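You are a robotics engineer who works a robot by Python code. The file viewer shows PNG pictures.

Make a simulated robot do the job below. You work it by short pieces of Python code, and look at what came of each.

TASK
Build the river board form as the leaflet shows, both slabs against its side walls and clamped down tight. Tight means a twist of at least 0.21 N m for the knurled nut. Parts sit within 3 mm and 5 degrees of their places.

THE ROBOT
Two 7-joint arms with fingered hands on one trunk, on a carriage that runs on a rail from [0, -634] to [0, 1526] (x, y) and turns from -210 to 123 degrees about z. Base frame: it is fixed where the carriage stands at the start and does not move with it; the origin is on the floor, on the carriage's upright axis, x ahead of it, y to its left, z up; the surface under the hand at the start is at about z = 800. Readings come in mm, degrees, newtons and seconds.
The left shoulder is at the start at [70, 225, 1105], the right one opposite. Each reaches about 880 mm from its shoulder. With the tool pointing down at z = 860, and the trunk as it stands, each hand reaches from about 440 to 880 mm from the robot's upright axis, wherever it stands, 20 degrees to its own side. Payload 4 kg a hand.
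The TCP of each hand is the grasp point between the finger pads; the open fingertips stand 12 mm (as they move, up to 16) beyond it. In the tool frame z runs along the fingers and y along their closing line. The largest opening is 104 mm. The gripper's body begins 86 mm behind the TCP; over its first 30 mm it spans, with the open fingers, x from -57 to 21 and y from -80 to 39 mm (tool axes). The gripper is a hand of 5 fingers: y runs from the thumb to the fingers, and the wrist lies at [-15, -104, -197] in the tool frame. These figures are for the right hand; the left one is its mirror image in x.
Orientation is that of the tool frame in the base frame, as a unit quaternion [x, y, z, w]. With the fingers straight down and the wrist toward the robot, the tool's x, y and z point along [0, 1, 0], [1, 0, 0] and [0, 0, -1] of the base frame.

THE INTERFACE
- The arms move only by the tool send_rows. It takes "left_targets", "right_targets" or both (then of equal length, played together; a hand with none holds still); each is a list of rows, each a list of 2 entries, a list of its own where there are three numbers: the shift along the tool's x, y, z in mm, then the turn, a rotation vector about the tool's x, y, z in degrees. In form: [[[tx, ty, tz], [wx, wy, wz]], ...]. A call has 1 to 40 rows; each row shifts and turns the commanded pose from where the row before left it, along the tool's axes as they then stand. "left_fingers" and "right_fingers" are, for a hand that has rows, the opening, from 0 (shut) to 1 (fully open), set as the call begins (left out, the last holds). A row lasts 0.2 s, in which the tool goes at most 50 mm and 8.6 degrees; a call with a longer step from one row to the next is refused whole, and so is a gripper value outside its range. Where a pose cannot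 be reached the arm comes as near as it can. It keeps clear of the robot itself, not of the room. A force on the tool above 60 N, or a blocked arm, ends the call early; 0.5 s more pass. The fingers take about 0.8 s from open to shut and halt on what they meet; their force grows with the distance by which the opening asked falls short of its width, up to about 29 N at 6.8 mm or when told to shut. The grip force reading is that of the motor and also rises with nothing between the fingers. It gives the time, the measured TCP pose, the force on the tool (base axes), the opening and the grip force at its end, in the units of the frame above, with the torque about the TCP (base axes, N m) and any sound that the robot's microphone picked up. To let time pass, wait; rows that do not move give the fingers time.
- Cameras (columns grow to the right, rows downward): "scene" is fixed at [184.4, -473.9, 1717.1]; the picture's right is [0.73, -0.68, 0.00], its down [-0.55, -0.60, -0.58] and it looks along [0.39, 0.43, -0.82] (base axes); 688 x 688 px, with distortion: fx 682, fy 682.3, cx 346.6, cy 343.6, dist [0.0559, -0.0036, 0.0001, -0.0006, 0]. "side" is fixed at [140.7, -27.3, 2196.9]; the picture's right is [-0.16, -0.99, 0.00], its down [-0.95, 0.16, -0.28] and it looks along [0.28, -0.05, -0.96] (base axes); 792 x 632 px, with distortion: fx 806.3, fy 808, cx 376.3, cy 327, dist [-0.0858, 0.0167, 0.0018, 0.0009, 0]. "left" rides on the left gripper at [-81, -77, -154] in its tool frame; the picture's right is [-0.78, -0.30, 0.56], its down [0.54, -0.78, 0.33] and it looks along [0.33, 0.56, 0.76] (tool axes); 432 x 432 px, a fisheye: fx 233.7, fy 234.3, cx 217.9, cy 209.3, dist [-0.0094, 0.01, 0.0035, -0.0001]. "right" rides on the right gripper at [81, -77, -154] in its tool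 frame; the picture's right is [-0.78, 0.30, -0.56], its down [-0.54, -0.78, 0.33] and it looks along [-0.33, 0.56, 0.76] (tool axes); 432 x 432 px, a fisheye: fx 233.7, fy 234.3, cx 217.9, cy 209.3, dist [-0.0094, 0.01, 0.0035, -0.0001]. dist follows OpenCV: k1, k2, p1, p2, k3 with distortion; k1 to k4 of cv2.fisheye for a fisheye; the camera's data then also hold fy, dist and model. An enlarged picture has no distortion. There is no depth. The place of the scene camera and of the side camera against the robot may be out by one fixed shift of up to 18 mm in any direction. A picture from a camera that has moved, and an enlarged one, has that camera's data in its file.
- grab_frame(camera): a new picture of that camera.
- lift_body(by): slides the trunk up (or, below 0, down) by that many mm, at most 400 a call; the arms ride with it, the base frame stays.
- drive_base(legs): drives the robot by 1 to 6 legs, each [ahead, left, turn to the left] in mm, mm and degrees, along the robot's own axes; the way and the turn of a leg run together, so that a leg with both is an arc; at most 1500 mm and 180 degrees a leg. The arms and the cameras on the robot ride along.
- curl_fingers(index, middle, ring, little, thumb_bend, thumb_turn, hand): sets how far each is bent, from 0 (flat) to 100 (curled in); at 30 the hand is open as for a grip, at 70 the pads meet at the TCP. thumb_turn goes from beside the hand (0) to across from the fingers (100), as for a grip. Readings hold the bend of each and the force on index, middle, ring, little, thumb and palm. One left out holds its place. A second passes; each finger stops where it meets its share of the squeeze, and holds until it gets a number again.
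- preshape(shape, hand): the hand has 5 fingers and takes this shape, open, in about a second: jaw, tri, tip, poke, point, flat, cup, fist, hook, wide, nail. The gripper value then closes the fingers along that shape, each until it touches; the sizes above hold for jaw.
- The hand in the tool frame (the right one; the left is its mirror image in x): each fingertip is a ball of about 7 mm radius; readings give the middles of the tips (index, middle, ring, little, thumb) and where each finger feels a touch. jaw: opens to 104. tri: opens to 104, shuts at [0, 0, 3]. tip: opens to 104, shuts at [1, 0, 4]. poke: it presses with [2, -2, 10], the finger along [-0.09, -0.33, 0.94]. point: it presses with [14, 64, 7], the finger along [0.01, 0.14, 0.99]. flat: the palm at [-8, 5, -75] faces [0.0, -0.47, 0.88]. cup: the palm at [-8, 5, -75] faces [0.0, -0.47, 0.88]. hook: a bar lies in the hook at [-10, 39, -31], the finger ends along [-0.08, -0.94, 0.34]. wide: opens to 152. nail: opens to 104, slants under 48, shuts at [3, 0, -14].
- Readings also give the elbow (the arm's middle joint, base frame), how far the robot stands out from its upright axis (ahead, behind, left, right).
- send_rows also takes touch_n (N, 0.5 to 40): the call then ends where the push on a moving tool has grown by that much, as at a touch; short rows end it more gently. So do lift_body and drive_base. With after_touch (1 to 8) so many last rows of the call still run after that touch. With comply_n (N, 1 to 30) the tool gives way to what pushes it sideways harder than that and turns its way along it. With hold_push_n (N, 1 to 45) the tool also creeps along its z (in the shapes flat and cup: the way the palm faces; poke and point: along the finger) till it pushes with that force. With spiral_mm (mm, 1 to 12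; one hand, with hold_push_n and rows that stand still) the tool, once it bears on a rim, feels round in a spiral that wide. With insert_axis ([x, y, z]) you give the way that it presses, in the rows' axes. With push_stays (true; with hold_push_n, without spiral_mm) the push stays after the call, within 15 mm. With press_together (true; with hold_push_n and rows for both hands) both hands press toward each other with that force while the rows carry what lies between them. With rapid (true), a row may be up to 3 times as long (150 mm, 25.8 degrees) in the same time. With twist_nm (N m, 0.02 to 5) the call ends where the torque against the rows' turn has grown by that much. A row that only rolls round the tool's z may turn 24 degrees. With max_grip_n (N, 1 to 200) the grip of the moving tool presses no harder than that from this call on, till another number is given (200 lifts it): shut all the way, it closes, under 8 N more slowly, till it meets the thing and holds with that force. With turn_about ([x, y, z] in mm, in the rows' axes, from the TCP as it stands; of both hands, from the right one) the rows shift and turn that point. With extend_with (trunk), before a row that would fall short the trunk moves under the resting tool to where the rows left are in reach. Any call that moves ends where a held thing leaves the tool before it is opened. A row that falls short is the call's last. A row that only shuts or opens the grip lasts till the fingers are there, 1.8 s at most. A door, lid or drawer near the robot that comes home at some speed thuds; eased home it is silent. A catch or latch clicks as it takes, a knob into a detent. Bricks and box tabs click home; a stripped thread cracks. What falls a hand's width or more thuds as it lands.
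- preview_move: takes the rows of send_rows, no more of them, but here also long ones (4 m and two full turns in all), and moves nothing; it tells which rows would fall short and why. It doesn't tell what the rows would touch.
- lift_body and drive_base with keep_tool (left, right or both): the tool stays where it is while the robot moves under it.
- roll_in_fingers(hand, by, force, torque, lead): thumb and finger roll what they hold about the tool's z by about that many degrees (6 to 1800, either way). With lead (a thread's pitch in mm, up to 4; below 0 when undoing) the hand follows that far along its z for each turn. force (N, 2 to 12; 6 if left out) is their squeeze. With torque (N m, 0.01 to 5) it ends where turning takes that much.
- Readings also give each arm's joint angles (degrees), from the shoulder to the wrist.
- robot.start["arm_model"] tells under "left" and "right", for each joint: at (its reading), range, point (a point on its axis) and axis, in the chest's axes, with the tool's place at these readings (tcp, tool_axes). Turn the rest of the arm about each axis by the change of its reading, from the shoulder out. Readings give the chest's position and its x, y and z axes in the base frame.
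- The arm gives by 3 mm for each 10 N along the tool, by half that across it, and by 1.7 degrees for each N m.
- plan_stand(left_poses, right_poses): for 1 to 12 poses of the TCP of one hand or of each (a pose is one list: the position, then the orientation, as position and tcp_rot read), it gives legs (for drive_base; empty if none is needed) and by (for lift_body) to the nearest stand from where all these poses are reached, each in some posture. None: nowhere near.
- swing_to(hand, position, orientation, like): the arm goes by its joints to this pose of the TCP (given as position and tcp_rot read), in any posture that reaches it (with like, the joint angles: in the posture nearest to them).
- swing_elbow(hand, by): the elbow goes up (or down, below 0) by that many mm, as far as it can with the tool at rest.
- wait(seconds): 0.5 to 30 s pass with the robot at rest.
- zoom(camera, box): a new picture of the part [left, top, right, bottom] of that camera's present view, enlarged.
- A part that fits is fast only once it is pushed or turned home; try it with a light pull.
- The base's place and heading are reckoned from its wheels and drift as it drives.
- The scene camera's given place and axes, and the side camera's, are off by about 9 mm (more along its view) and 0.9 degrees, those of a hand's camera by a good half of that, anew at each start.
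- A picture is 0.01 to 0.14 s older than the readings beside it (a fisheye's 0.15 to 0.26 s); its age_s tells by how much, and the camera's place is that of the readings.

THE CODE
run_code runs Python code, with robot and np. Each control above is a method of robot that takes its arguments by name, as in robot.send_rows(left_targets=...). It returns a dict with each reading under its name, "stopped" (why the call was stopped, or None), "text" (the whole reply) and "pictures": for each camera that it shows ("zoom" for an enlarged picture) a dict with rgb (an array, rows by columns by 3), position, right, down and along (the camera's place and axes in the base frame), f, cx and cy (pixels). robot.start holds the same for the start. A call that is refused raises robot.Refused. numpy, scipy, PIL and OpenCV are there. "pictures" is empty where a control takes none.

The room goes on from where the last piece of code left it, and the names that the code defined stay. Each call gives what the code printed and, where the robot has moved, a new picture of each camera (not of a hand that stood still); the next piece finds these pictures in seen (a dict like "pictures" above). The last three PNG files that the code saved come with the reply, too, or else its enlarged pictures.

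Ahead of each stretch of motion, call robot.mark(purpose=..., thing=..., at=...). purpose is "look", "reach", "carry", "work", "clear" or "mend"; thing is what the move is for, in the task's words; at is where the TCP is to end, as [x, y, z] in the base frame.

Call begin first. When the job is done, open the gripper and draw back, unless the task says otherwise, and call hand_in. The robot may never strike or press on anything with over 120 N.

Request:
begin()

```text
The code runs in /workdir/runs/start0.
time_s: 0.0
left_position: [535.2, 68.5, 1112.6]
left_tcp_rot: [0.707, 0.707, 0.0, 0.001]
left_force: [-0.4, 0.1, 0.3]
left_wrist_torque: [0.0, 0.05, -0.01]
left_width: 103.6
left_finger_force: 0.1
left_shape: jaw
left_bend: [30.0, 30.0, 30.0, 30.0, 30.0, 97.0]
left_finger forces: [0.0, 0.0, 0.0, 0.0, 0.1, 0.1]
left_fingertips: [[-5.9, 57.7, 2.6], [10.6, 58.6, 4.4], [27.3, 60.0, 0.1], [42.6, 56.9, -19.6], [0.3, -58.7, 1.7]]
left_joint angles: [90.5, 22.1, -53.1, 103.5, 59.2, -115.2, 63.3]
left_elbow: [389.6, 339.8, 1120.2]
right_position: [482.2, -397.0, 1167.3]
right_tcp_rot: [0.708, 0.706, 0.001, 0.0]
right_force: [1.1, -0.3, 0.5]
right_wrist_torque: [-0.03, 0.01, 0.02]
right_width: 103.8
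right_finger_force: 0.1
right_shape: jaw
right_bend: [30.0, 30.0, 30.0, 30.0, 30.0, 97.0]
right_finger forces: [0.0, 0.1, 0.0, 0.0, 0.0, 0.0]
right_fingertips: [[6.4, 57.8, 2.9], [-11.4, 59.2, 4.0], [-28.6, 59.2, 0.2], [-42.8, 57.0, -18.8], [0.0, -59.2, 1.7]]
right_joint angles: [0.4, 119.0, 23.5, 102.6, 110.1, -69.8, 23.8]
right_elbow: [86.2, -520.2, 1276.6]
trunk travel left (down, up): [-600.0, 340.0]
robot x, y, heading: [-5.5, 0.5, 0.1]
stands out: [613.0, 228.0, 1746.0, 854.0]
chest position: [-0.0, 0.1, 1105.5]
chest axes: [[1.0, 0.0, 0.0], [0.0, 1.0, 0.0], [0.0, 0.0, 1.0]]
at 0 s; pictures: scene, right, left, side
```

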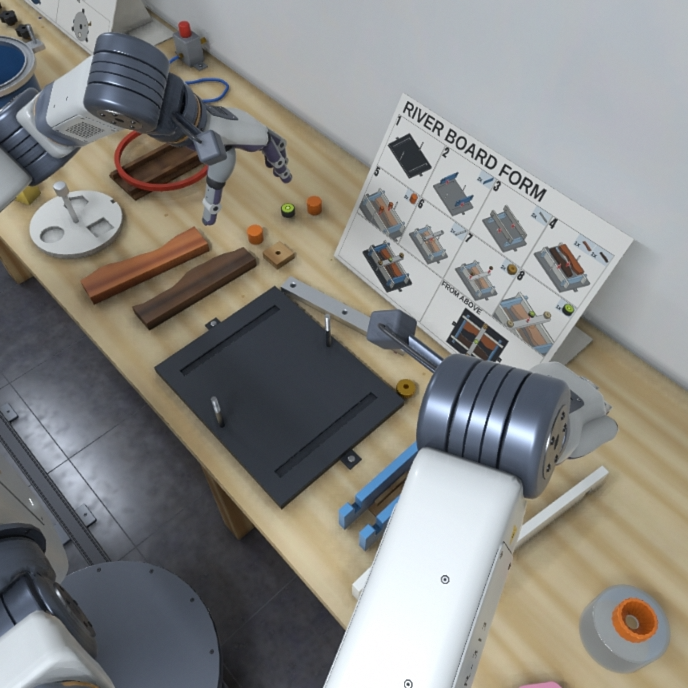

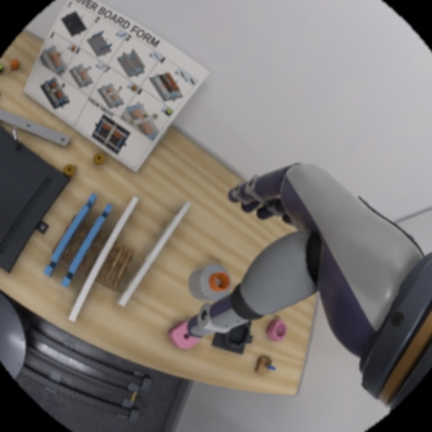

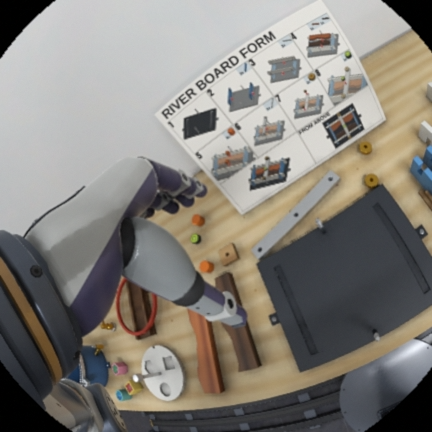

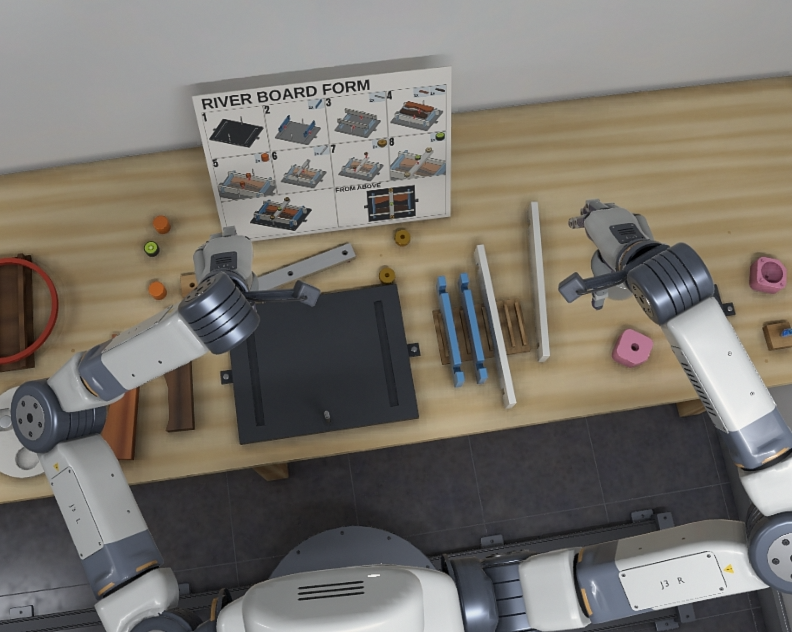

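```python
from PIL import Image
import cv2
print(robot.start.keys())
for k,v in robot.start['pictures'].items(): print(k,{a:b for a,b in v.items() if a!='rgb'})
r=robot.zoom(camera='scene',box=[330,85,640,395])
r=robot.zoom(camera='side',box=[185,50,465,250])
```

```text
dict_keys(['stopped', 'text', 'time_s', 'left_position', 'left_tcp_rot', 'left_force', 'left_wrist_torque', 'left_width', 'left_finger_force', 'left_shape', 'left_bend', 'left_finger forces', 'left_fingertips', 'left_joint angles', 'left_elbow', 'right_position', 'right_tcp_rot', 'right_force', 'right_wrist_torque', 'right_width', 'right_finger_force', 'right_shape', 'right_bend', 'right_finger forces', 'right_fingertips', 'right_joint angles', 'right_elbow', 'trunk travel left (down, up)', 'robot x, y, heading', 'stands out', 'chest position', 'chest axes', 'pictures', 'arm_model'])
scene {'position': array([ 184.4, -473.9, 1717.1]), 'right': array([ 0.7345, -0.6786,  0.    ]), 'down': array([-0.5533, -0.5989, -0.579 ]), 'along': array([ 0.3929,  0.4252, -0.8154]), 'f': 682.0, 'cx': 346.6, 'cy': 343.6, 'fy': 682.3, 'dist': array([ 0.0559, -0.0036,  0.0001, -0.0006,  0.    ]), 'model': 'radial', 'age_s': 0.096}
right {'position': array([ 403.5, -318.2, 1322.3]), 'right': array([ 0.2966, -0.776 ,  0.5567]), 'down': array([-0.7764, -0.5353, -0.3326]), 'along': array([ 0.5561, -0.3336, -0.7613]), 'f': 233.7, 'cx': 217.9, 'cy': 209.3, 'fy': 234.3, 'dist': array([-0.0094,  0.01  ,  0.0035, -0.0001]), 'model': 'fisheye', 'age_s': 0.228}
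left {'position': array([ 460.3,  -13.5, 1265.3]), 'right': array([-0.2951, -0.7768, -0.5564]), 'down': array([-0.7784,  0.5332, -0.3314]), 'along': array([ 0.5541,  0.3352, -0.762 ]), 'f': 233.7, 'cx': 217.9, 'cy': 209.3, 'fy': 234.3, 'dist': array([-0.0094,  0.01  ,  0.0035, -0.0001]), 'model': 'fisheye', 'age_s': 0.201}
side {'position': array([ 140.7,  -27.3, 2196.9]), 'right': array([-0.1645, -0.9864,  0.    ]), 'down': array([-0.9455,  0.1577, -0.2848]), 'along': array([ 0.2809, -0.0468, -0.9586]), 'f': 806.3, 'cx': 376.3, 'cy': 327.0, 'fy': 808.0, 'dist': array([-0.0858,  0.0167,  0.0018,  0.0009,  0.    ]), 'model': 'radial', 'age_s': 0.103}
at 0 s; pictures: 002_zoom.png, 003_zoom.png
```

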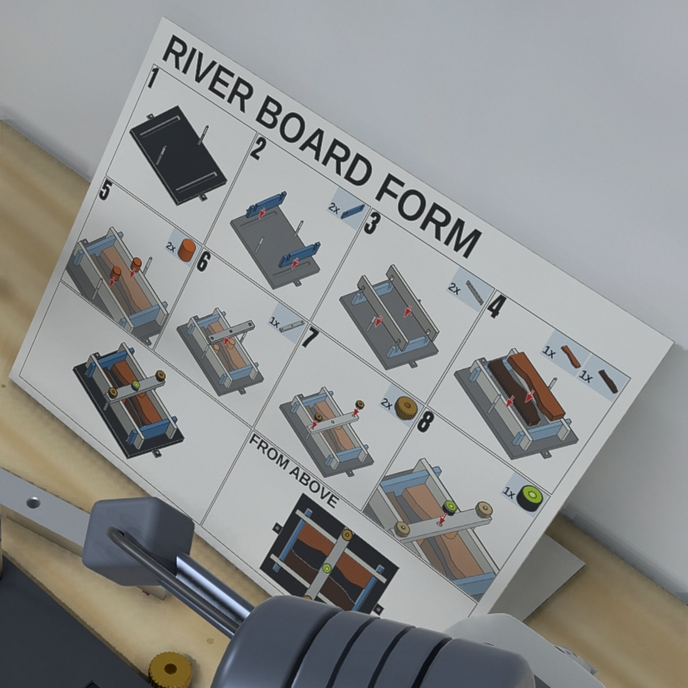

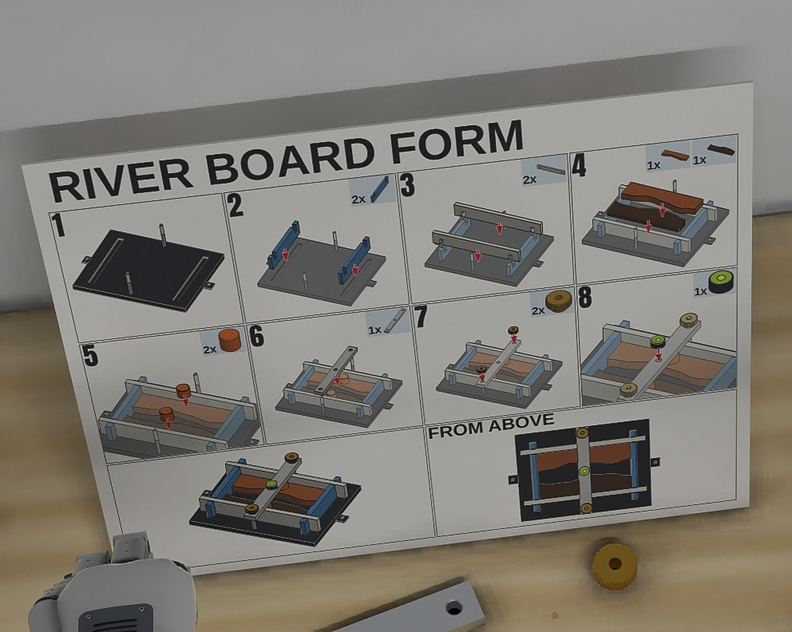

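```python
def Z(cam,box,name=None):
    r=robot.zoom(camera=cam,box=[int(b) for b in box])
    p=r['pictures']['zoom']
    return p
ims=[]
for b in [[195,100,335,170],[320,85,460,155],[205,145,345,215],[320,130,460,200],[230,185,330,245],[345,175,435,230]]:
    p=Z('side',b); ims.append(p['rgb']); print(p['rgb'].shape,{a:b for a,b in p.items() if a!='rgb'})
Image.fromarray(np.vstack([ims[0],ims[1]])).save('a.png')
Image.fromarray(np.vstack([ims[2],ims[3]])).save('b.png')
Image.fromarray(np.vstack([ims[4],ims[5]])).save('c.png')
```

```text
(632, 792, 3) {'position': array([ 140.7,  -27.3, 2196.9]), 'right': array([-0.1645, -0.9864,  0.    ]), 'down': array([-0.9455,  0.1577, -0.2848]), 'along': array([ 0.2809, -0.0468, -0.9586]), 'f': 4491.1, 'cx': 1023.3, 'cy': 1393.7, 'age_s': 0.103}
(632, 792, 3) {'position': array([ 140.7,  -27.3, 2196.9]), 'right': array([-0.1645, -0.9864,  0.    ]), 'down': array([-0.9455,  0.1577, -0.2848]), 'along': array([ 0.2809, -0.0468, -0.9586]), 'f': 4518.9, 'cx': 318.9, 'cy': 1483.2, 'age_s': 0.103}
(632, 792, 3) {'position': array([ 140.7,  -27.3, 2196.9]), 'right': array([-0.1645, -0.9864,  0.    ]), 'down': array([-0.9455,  0.1577, -0.2848]), 'along': array([ 0.2809, -0.0468, -0.9586]), 'f': 4510.5, 'cx': 967.5, 'cy': 1142.6, 'age_s': 0.103}
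(632, 792, 3) {'position': array([ 140.7,  -27.3, 2196.9]), 'right': array([-0.1645, -0.9864,  0.    ]), 'down': array([-0.9455,  0.1577, -0.2848]), 'along': array([ 0.2809, -0.0468, -0.9586]), 'f': 4530.1, 'cx': 318.8, 'cy': 1229.4, 'age_s': 0.103}
(632, 792, 3) {'position': array([ 140.7,  -27.3, 2196.9]), 'right': array([-0.1645, -0.9864,  0.    ]), 'down': array([-0.9455,  0.1577, -0.2848]), 'along': array([ 0.2809, -0.0468, -0.9586]), 'f': 6328.0, 'cx': 1155.6, 'cy': 1197.6, 'age_s': 0.103}
(632, 792, 3) {'position': array([ 140.7,  -27.3, 2196.9]), 'right': array([-0.1645, -0.9864,  0.    ]), 'down': array([-0.9455,  0.1577, -0.2848]), 'along': array([ 0.2809, -0.0468, -0.9586]), 'f': 7062.4, 'cx': 275.7, 'cy': 1407.9, 'age_s': 0.103}
at 0 s; pictures: a.png, b.png, c.png
```

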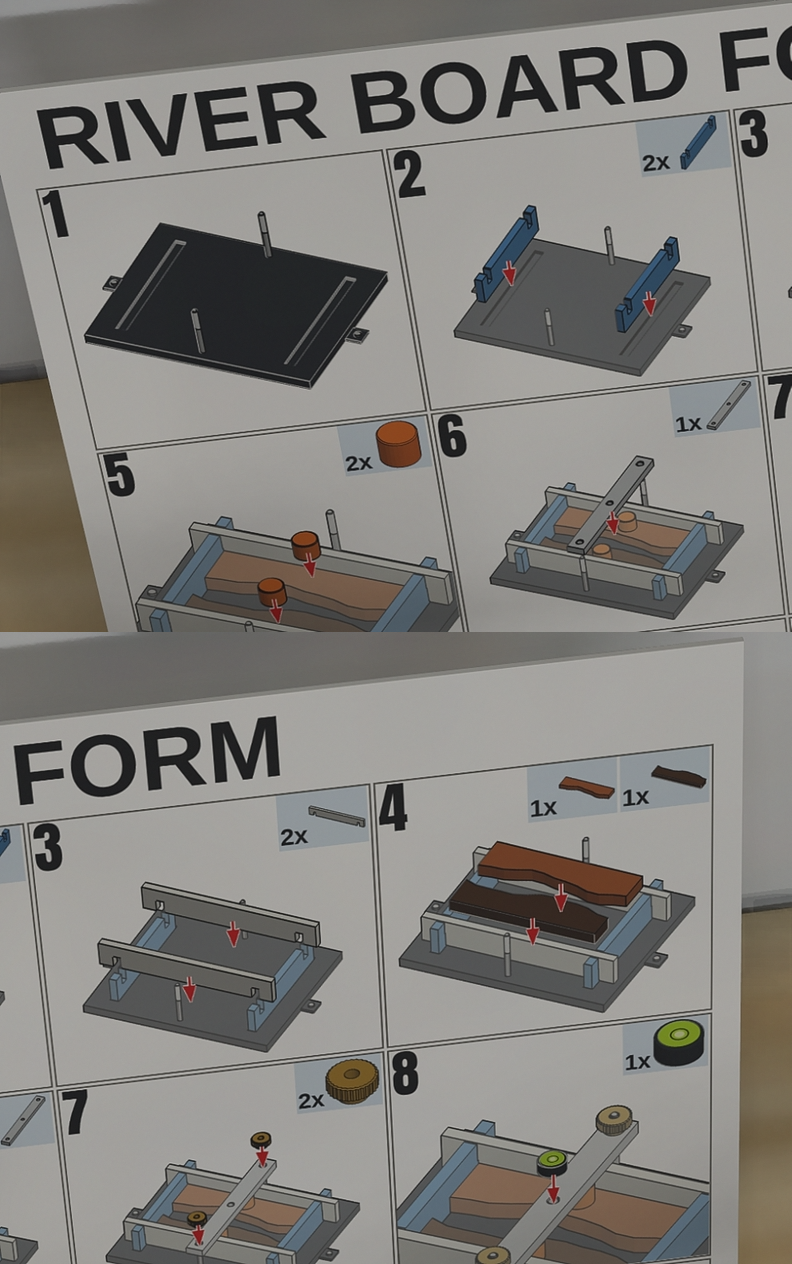

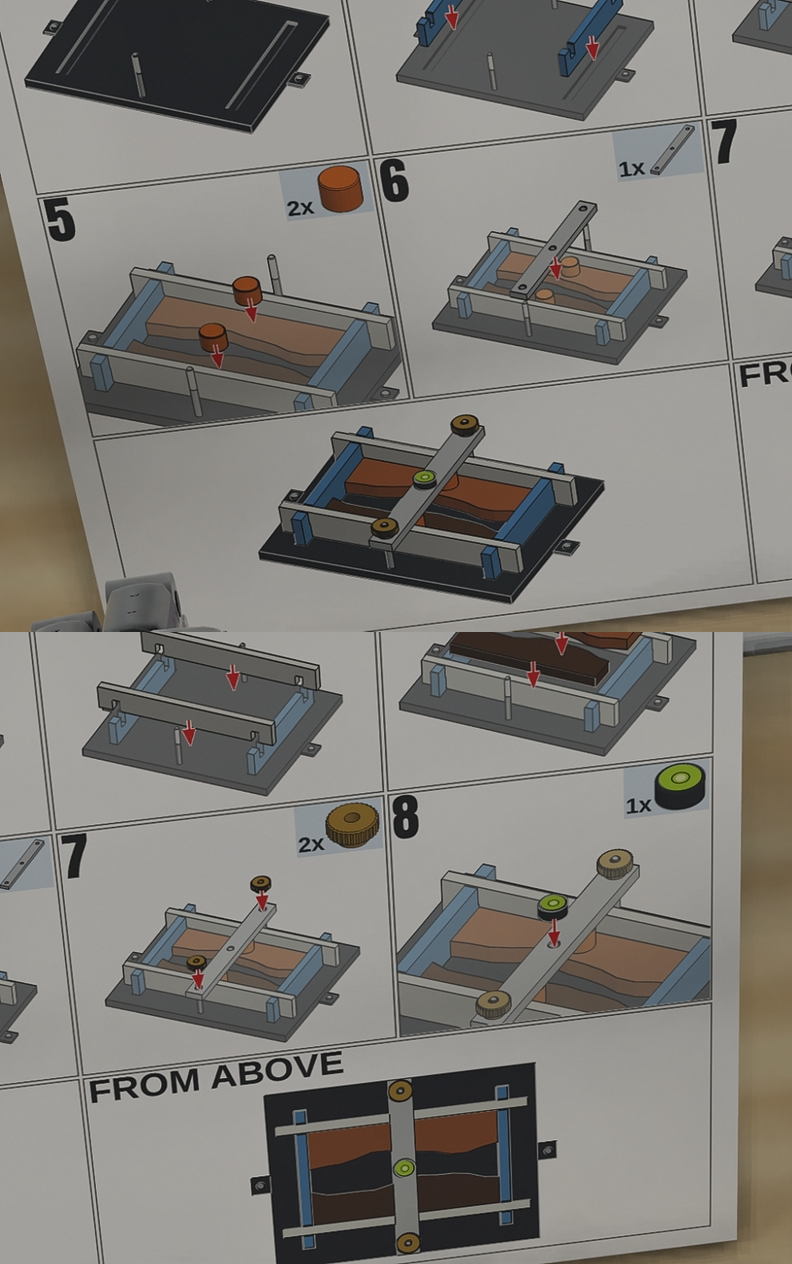

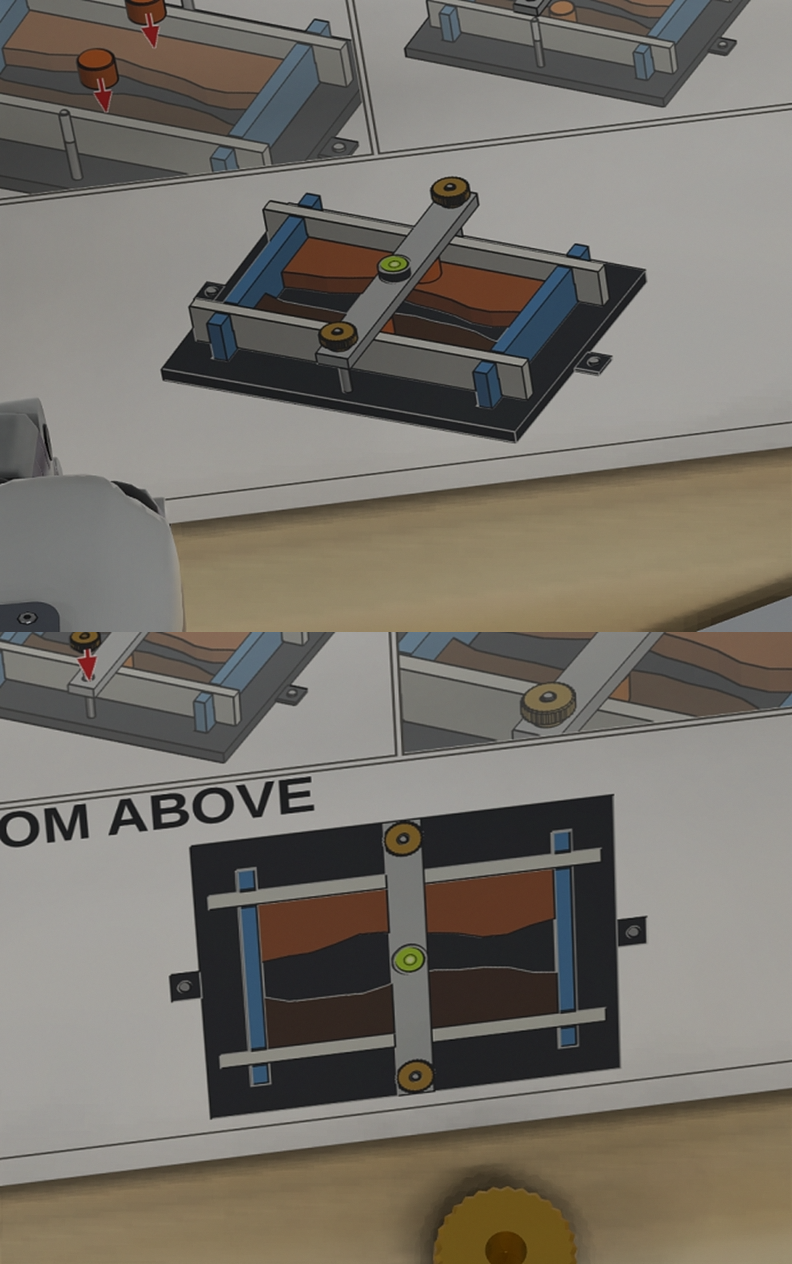

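```python
p=Z('side',[420,190,660,420]);Image.fromarray(p['rgb']).save('a.png')
p=Z('side',[200,220,440,450]);Image.fromarray(p['rgb']).save('b.png')
p=Z('scene',[70,150,340,360]);Image.fromarray(p['rgb']).save('c.png')
```

```text
at 0 s; pictures: a.png, b.png, c.png
```

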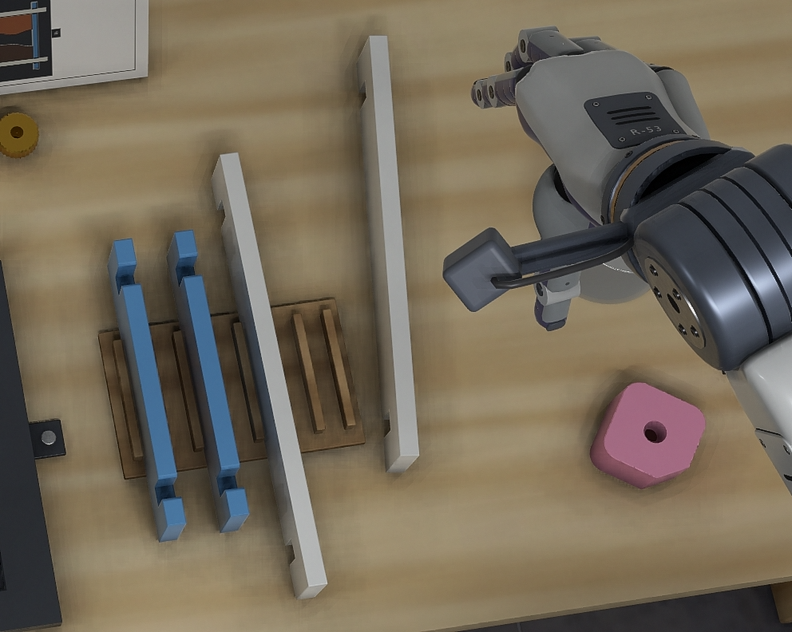

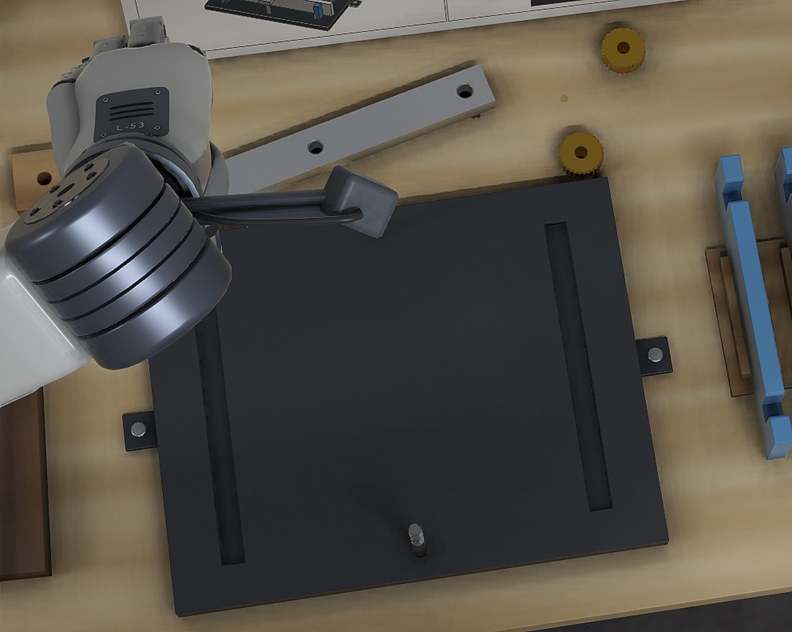

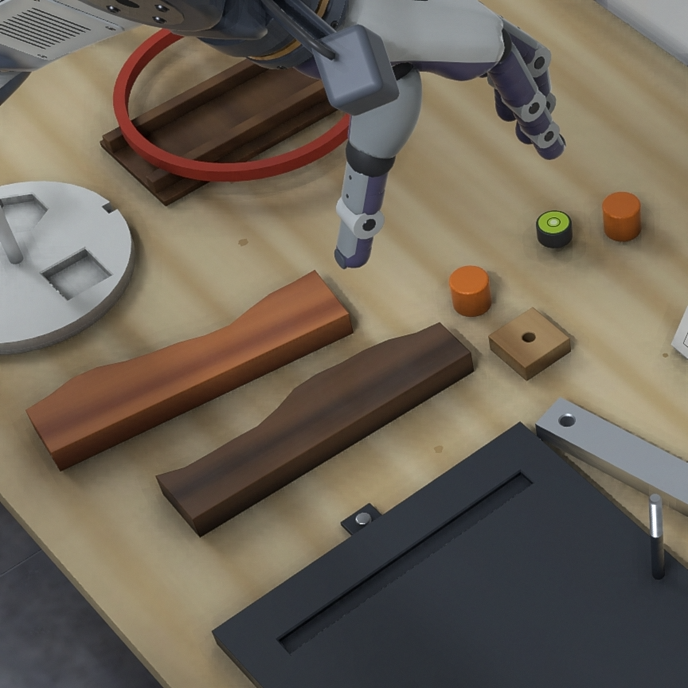

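```python
p=Z('scene',[235,180,335,280]);Image.fromarray(p['rgb']).save('a.png')
p=Z('side',[125,200,235,310]);Image.fromarray(p['rgb']).save('b.png')
p=Z('scene',[270,265,430,425]);Image.fromarray(p['rgb']).save('c.png')
```

```text
at 0 s; pictures: a.png, b.png, c.png
```

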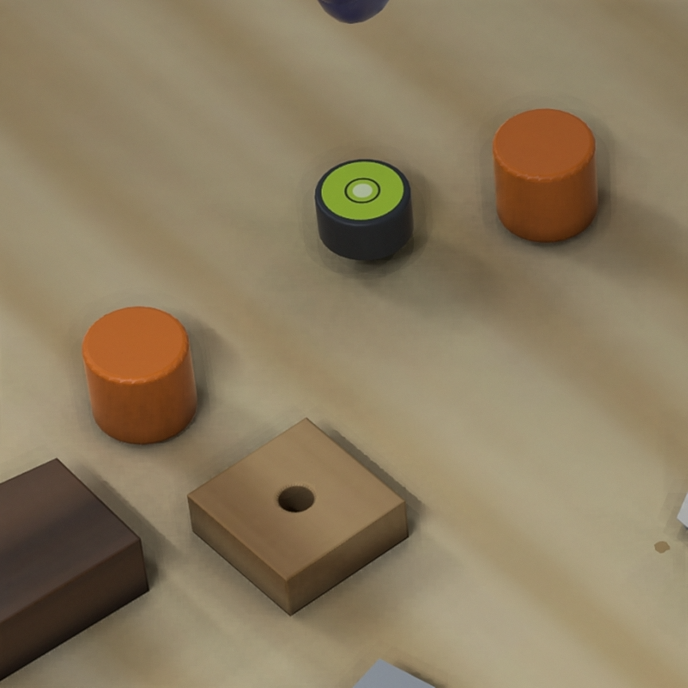

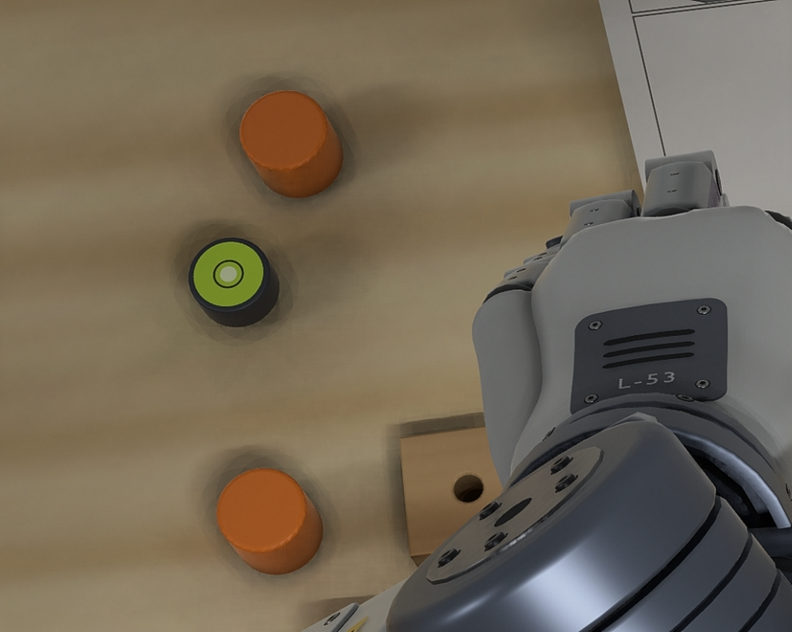

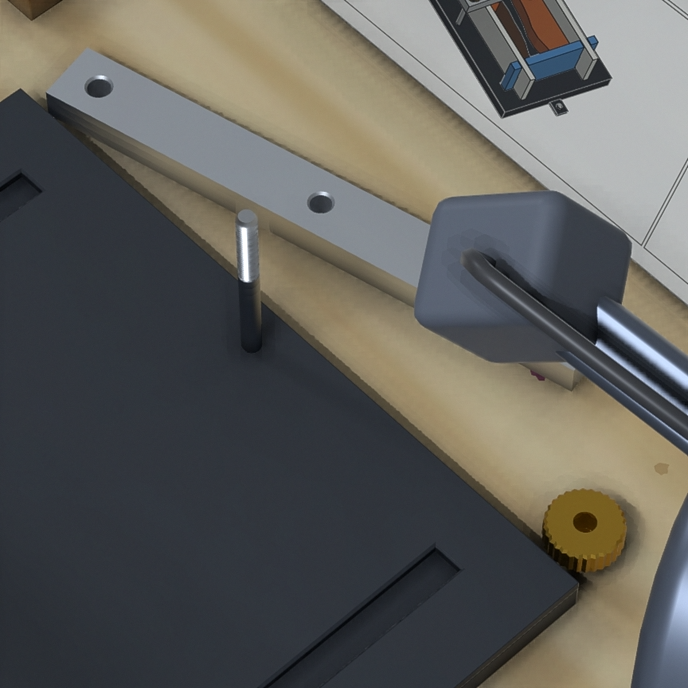

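```python
from scipy.spatial.transform import Rotation as Rot
import pickle,os
S=robot.start
print(S['arm_model'])
p=Z('left',[240,150,432,380]);Image.fromarray(p['rgb']).resize((864,864),Image.LANCZOS).save('a.png');print({a:b for a,b in p.items() if a!='rgb'},p['rgb'].shape)
p=Z('right',[0,130,200,330]);Image.fromarray(p['rgb']).resize((864,864),Image.LANCZOS).save('b.png');print({a:b for a,b in p.items() if a!='rgb'},p['rgb'].shape)
p=Z('left',[130,200,330,400]);Image.fromarray(p['rgb']).resize((864,864),Image.LANCZOS).save('c.png');print({a:b for a,b in p.items() if a!='rgb'},p['rgb'].shape)
```

```text
{'left': {'at': [90.5, 22.11, -53.09, 103.54, 59.15, -115.17, 63.28], 'range': [[-66.0, 170.0], [-23.0, 147.0], [-147.0, 147.0], [2.0, 144.0], [-164.0, 164.0], [-115.0, 115.0], [-172.0, 172.0]], 'point': [[70.0, 155.0, 0.0], [70.0, 225.0, 0.0], [164.5, 263.4, 0.8], [390.9, 338.2, 14.8], [417.5, 259.2, 77.7], [432.8, 83.4, 204.8], [465.9, 83.4, 160.9]], 'axis': [[0.0, -1.0, 0.0], [-0.0087, 0.0, 1.0], [-0.9264, -0.3765, -0.0081], [0.2331, -0.5564, -0.7976], [-0.0706, 0.8083, -0.5845], [-0.7132, -0.4506, -0.537], [-0.6012, -0.0007, 0.7991]], 'slides': [False, False, False, False, False, False, False], 'tcp': [537.2, 68.5, 7.5], 'tool_axes': [[-0.0012, 1.0, 0.0], [1.0, 0.0012, -0.0007], [-0.0007, 0.0, -1.0]]}, 'right': {'at': [0.4, 119.05, 23.5, 102.58, 110.12, -69.79, 23.82], 'range': [[-66.0, 170.0], [-23.0, 147.0], [-147.0, 147.0], [2.0, 144.0], [-164.0, 164.0], [-115.0, 115.0], [-172.0, 172.0]], 'point': [[70.0, -155.0, 0.0], [70.0, -225.0, 0.0], [69.6, -314.2, 49.5], [87.1, -518.4, 172.2], [182.5, -495.7, 207.9], [376.9, -413.2, 260.2], [410.0, -413.2, 216.3]], 'axis': [[0.0, -1.0, 0.0], [-1.0, 0.0, -0.0071], [-0.0034, -0.8742, 0.4855], [-0.4044, 0.4453, 0.7989], [0.8934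, 0.3794, 0.2407], [0.323, -0.9147, 0.2428], [0.6018, 0.0005, -0.7987]], 'slides': [False, False, False, False, False, False, False], 'tcp': [481.3, -398.1, 63.0], 'tool_axes': [[-0.0005, 1.0, 0.0002], [1.0, 0.0005, -0.0001], [-0.0001, 0.0002, -1.0]]}}
{'position': array([ 460.3,  -13.5, 1265.3]), 'right': array([-0.2951, -0.7768, -0.5564]), 'down': array([-0.7784,  0.5332, -0.3314]), 'along': array([ 0.5541,  0.3352, -0.762 ]), 'f': 171.7, 'cx': 63.5, 'cy': 63.5, 'age_s': 0.201} (432, 432, 3)
{'position': array([ 403.5, -318.2, 1322.3]), 'right': array([ 0.2966, -0.776 ,  0.5567]), 'down': array([-0.7764, -0.5353, -0.3326]), 'along': array([ 0.5561, -0.3336, -0.7613]), 'f': 292.3, 'cx': 454.2, 'cy': 166.0, 'age_s': 0.228} (432, 432, 3)
{'position': array([ 460.3,  -13.5, 1265.3]), 'right': array([-0.2951, -0.7768, -0.5564]), 'down': array([-0.7784,  0.5332, -0.3314]), 'along': array([ 0.5541,  0.3352, -0.762 ]), 'f': 351.3, 'cx': 185.1, 'cy': 14.9, 'age_s': 0.201} (432, 432, 3)
at 0 s; pictures: a.png, b.png, c.png
```

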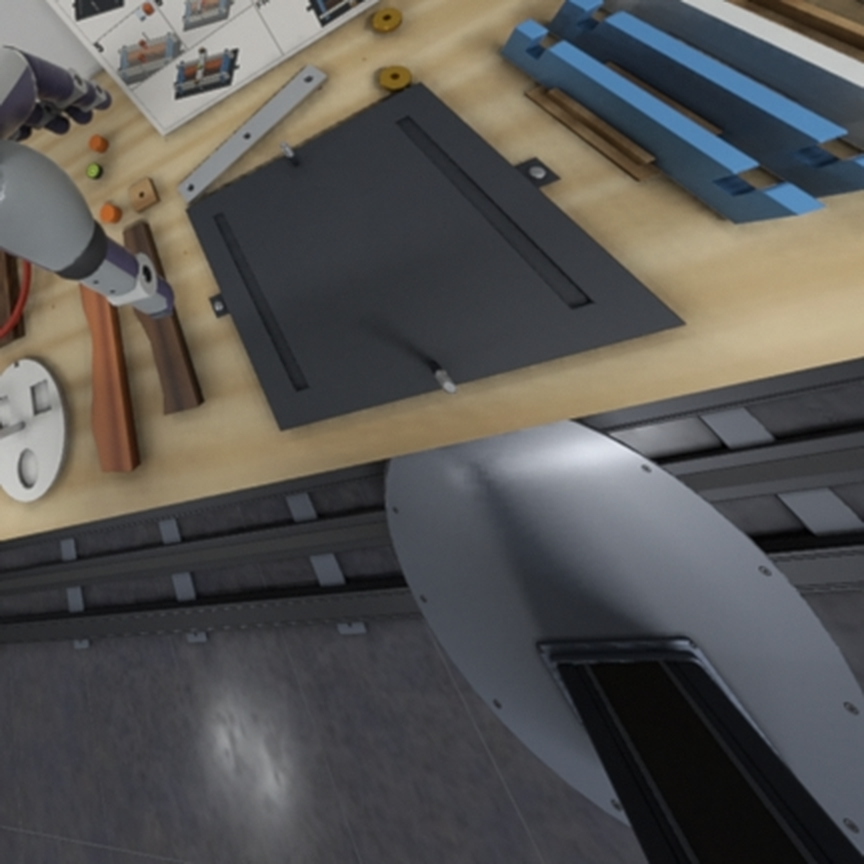

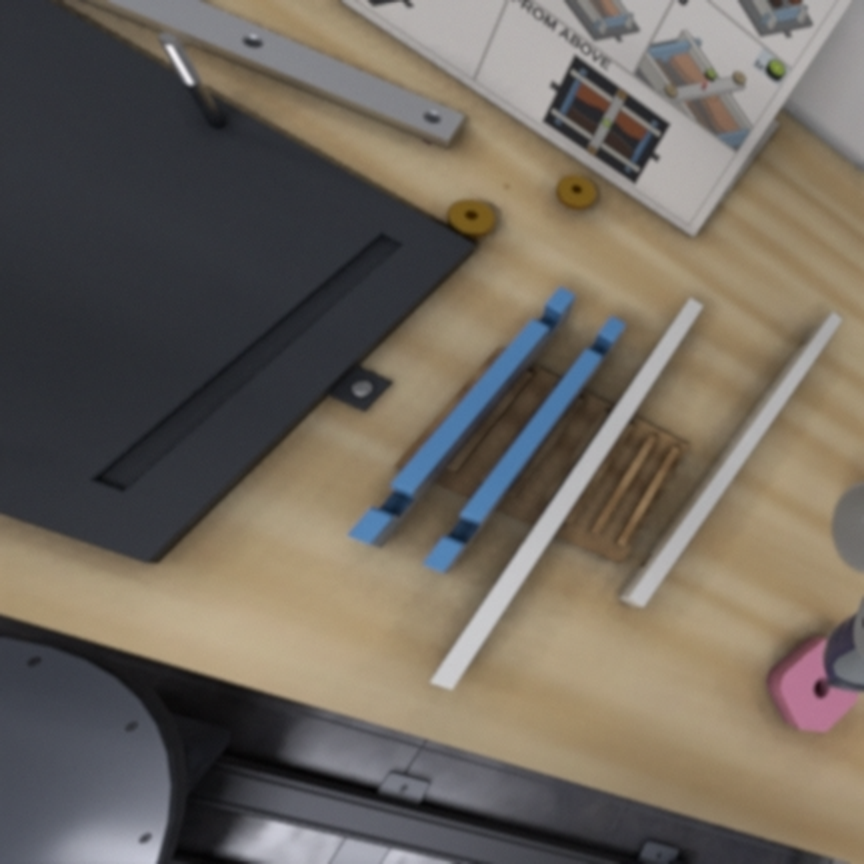

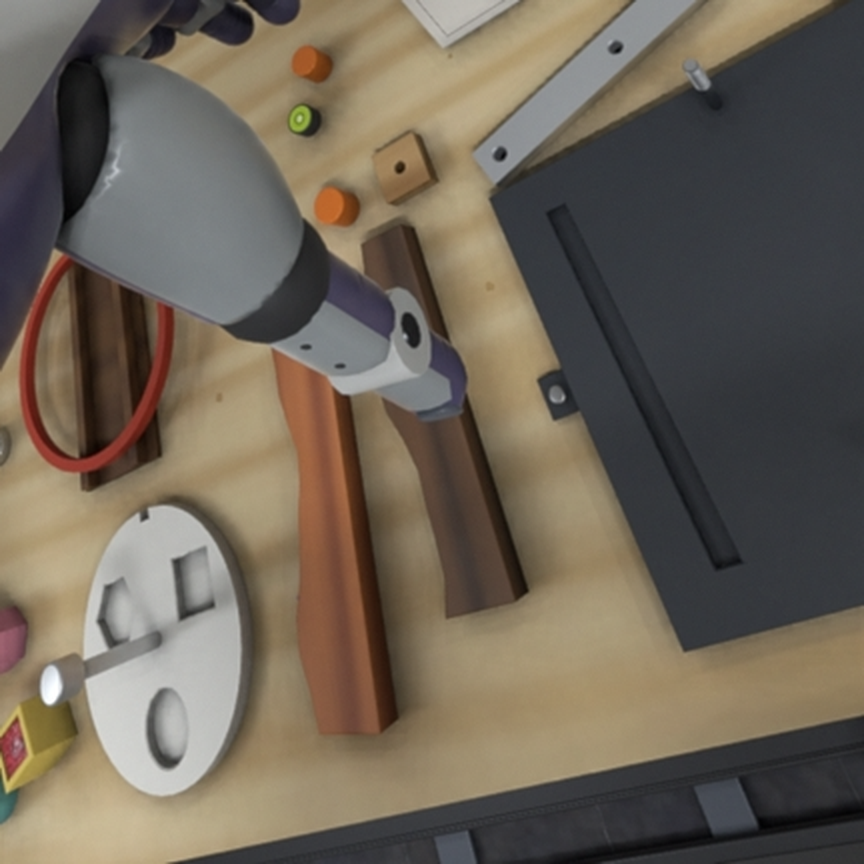

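```python
import io,contextlib
from PIL import ImageDraw
def mosaic(cam,box,tile,F):
    """undistorted pinhole canvas with focal F covering box (orig px)"""
    l,t,r,b=box; tw,th=tile
    ps=[]
    nx=int(np.ceil((r-l-tw)/(tw*0.8)))+1 if r-l>tw else 1
    ny=int(np.ceil((b-t-th)/(th*0.8)))+1 if b-t>th else 1
    for y in np.linspace(t,max(t,b-th),ny):
        for x in np.linspace(l,max(l,r-tw),nx):
            ps.append(Z(cam,[x,y,x+tw,y+th]))
    xs=[];ys=[]
    for p in ps:
        h,w=p['rgb'].shape[:2]
        xs+=[(0-p['cx'])/p['f'],(w-1-p['cx'])/p['f']]; ys+=[(0-p['cy'])/p['f'],(h-1-p['cy'])/p['f']]
    cx=-min(xs)*F; cy=-min(ys)*F; W=int(max(xs)*F+cx)+1; H=int(max(ys)*F+cy)+1
    acc=np.zeros((H,W,3),np.float32); ws=np.zeros((H,W),np.float32)
    for p in ps:
        h,w=p['rgb'].shape[:2]; s=F/p['f']
        M=np.array([[s,0,cx-s*p['cx']],[0,s,cy-s*p['cy']]])
        wy=np.minimum(np.arange(h)+1,h-np.arange(h)); wx=np.minimum(np.arange(w)+1,w-np.arange(w))
        wgt=(np.minimum(wy[:,None],wx[None,:]).astype(np.float32))**2
        acc+=cv2.warpAffine(p['rgb'].astype(np.float32),M,(W,H),flags=cv2.INTER_LINEAR,borderMode=cv2.BORDER_REPLICATE)*cv2.warpAffine(wgt,M,(W,H))[...,None]
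        ws+=cv2.warpAffine(wgt,M,(W,H))
    out=dict(ps[0]); out.update(rgb=np.clip(acc/np.maximum(ws,1e-6)[...,None],0,255).astype(np.uint8),f=F,cx=cx,cy=cy,cam=cam)
    return out
import time
t0=time.time()
M={}
M['scene0']=mosaic('scene',[60,180,630,630],(116,116),4092)
M['side0']=mosaic('side',[90,180,570,460],(132,105),4838)
print(time.time()-t0,[ (k,v['rgb'].shape) for k,v in M.items()])
Image.fromarray(M['scene0']['rgb']).resize((1200,int(1200*M['scene0']['rgb'].shape[0]/M['scene0']['rgb'].shape[1]))).save('a.png')
Image.fromarray(M['side0']['rgb']).resize((1200,int(1200*M['side0']['rgb'].shape[0]/M['side0']['rgb'].shape[1]))).save('b.png')
```

```text
69.46883225440979 [('scene0', (2684, 3396, 3)), ('side0', (1709, 2915, 3))]
at 0 s; pictures: a.png, b.png
```

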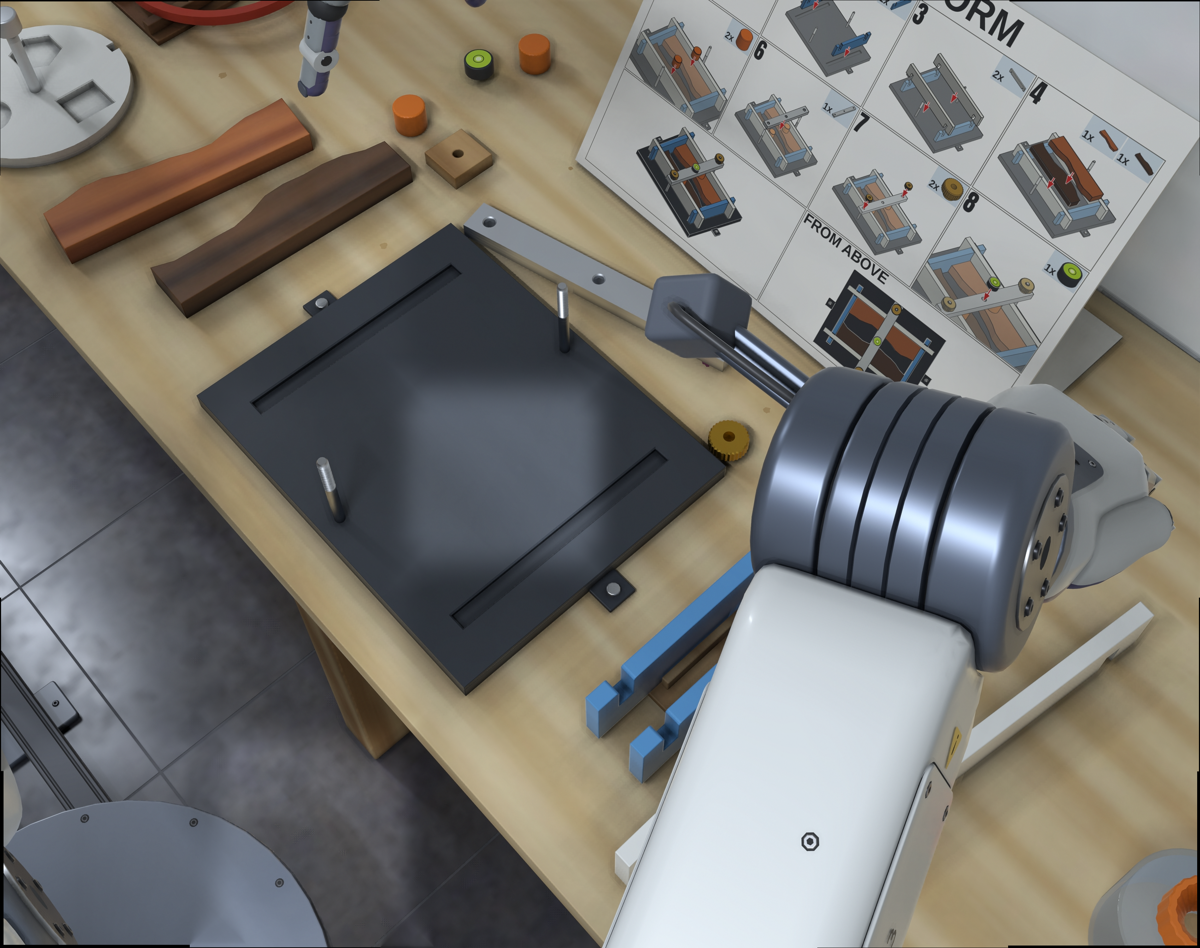

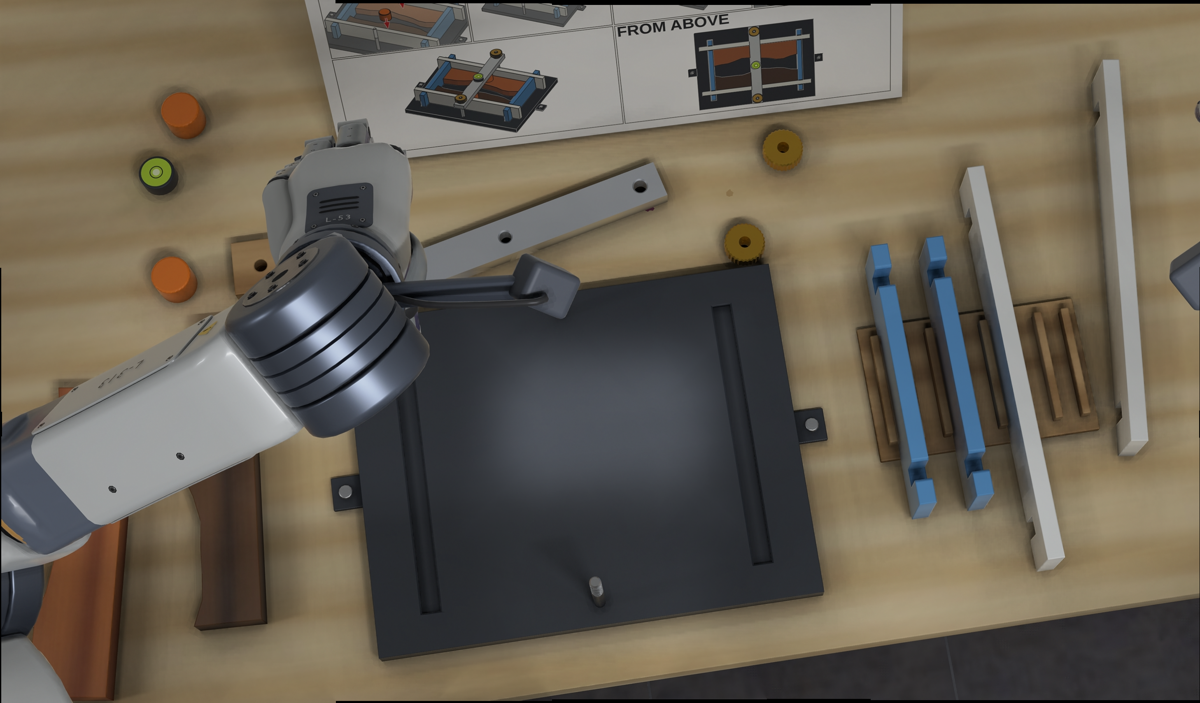

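```python
def crop(p,u,v,half,size):
    s=size/(2*half)
    Mx=np.array([[s,0,size/2-s*u],[0,s,size/2-s*v]])
    return cv2.warpAffine(p['rgb'],Mx,(size,size),flags=cv2.INTER_CUBIC)
def montage(items,half=40,size=240,cols=5,name='a.png',stretch=True):
    rows=(len(items)+cols-1)//cols
    out=np.zeros((rows*size,cols*size,3),np.uint8)
    for i,(p,u,v,lab) in enumerate(items):
        c=crop(p,u,v,half,size).astype(np.float32)
        if stretch:
            lo,hi=np.percentile(c,[0.5,99.5]); c=np.clip((c-lo)/(hi-lo+1e-3),0,1)**0.75*255
        c=c.astype(np.uint8).copy(); m=size//2; s=size/(2*half)
        for k in range(-half,half+1,10):
            if k==0: continue
            q=int(round(m+k*s)); cv2.line(c,(q,m-2),(q,m+2),(255,0,0),1); cv2.line(c,(m-2,q),(m+2,q),(255,0,0),1)
        cv2.line(c,(m-5,m),(m+5,m),(0,255,255),1);cv2.line(c,(m,m-5),(m,m+5),(0,255,255),1)
        cv2.putText(c,lab,(3,14),cv2.FONT_HERSHEY_SIMPLEX,0.45,(255,0,255),1)
        cv2.rectangle(c,(0,0),(size-1,size-1),(255,255,255),1)
        out[(i//cols)*size:(i//cols+1)*size,(i%cols)*size:(i%cols+1)*size]=c
    Image.fromarray(out).save(name)
OBS={}
k=3396/1200
OBS['scene0']={n:np.array(v)*k for n,v in dict(boltL=(321,302),boltR=(613,589),barL=(489,222),barM=(598,279),nut1=(729,436),level=(479,59),block=(458,153),pNL=(198,397),pFL=(451,223),pFR=(728,466),pNR=(466,687),gLnl=(251,403),gLnr=(260,414),gLfr=(461,272),gLfl=(451,263),gRnl=(451,614),gRnr=(462,628),gRfr=(667,460),gRfl=(656,449),studN=(322,461),studF=(562,286),sp1=(409,108),sp2=(535,46),studNb=(340,517),studFb=(564,348)).items()}
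k=2915/1200
OBS['side0']={n:np.array(v)*k for n,v in dict(boltL=(345,491),boltR=(812,425),barM=(505,237),barR=(640,186),nut1=(744,242),nut2=(783,148),level=(156,172),block=(261,265),pNL=(380,659),pNR=(824,594),pFR=(769,264),gLnl=(422,613),gLnr=(441,611),gRnl=(754,565),gRnr=(773,562),gRfr=(731,305),gRfl=(712,307),studN=(595,582),sp1=(171,276),sp2=(181,111)).items()}
def show(key,name,half=40,names=None,**kw):
    montage([(M[key],*OBS[key][n],n) for n in (names or OBS[key])],half=half,name=name,**kw)
show('scene0','a.png');show('side0','b.png')
```

```text
at 0 s; pictures: a.png, b.png
```

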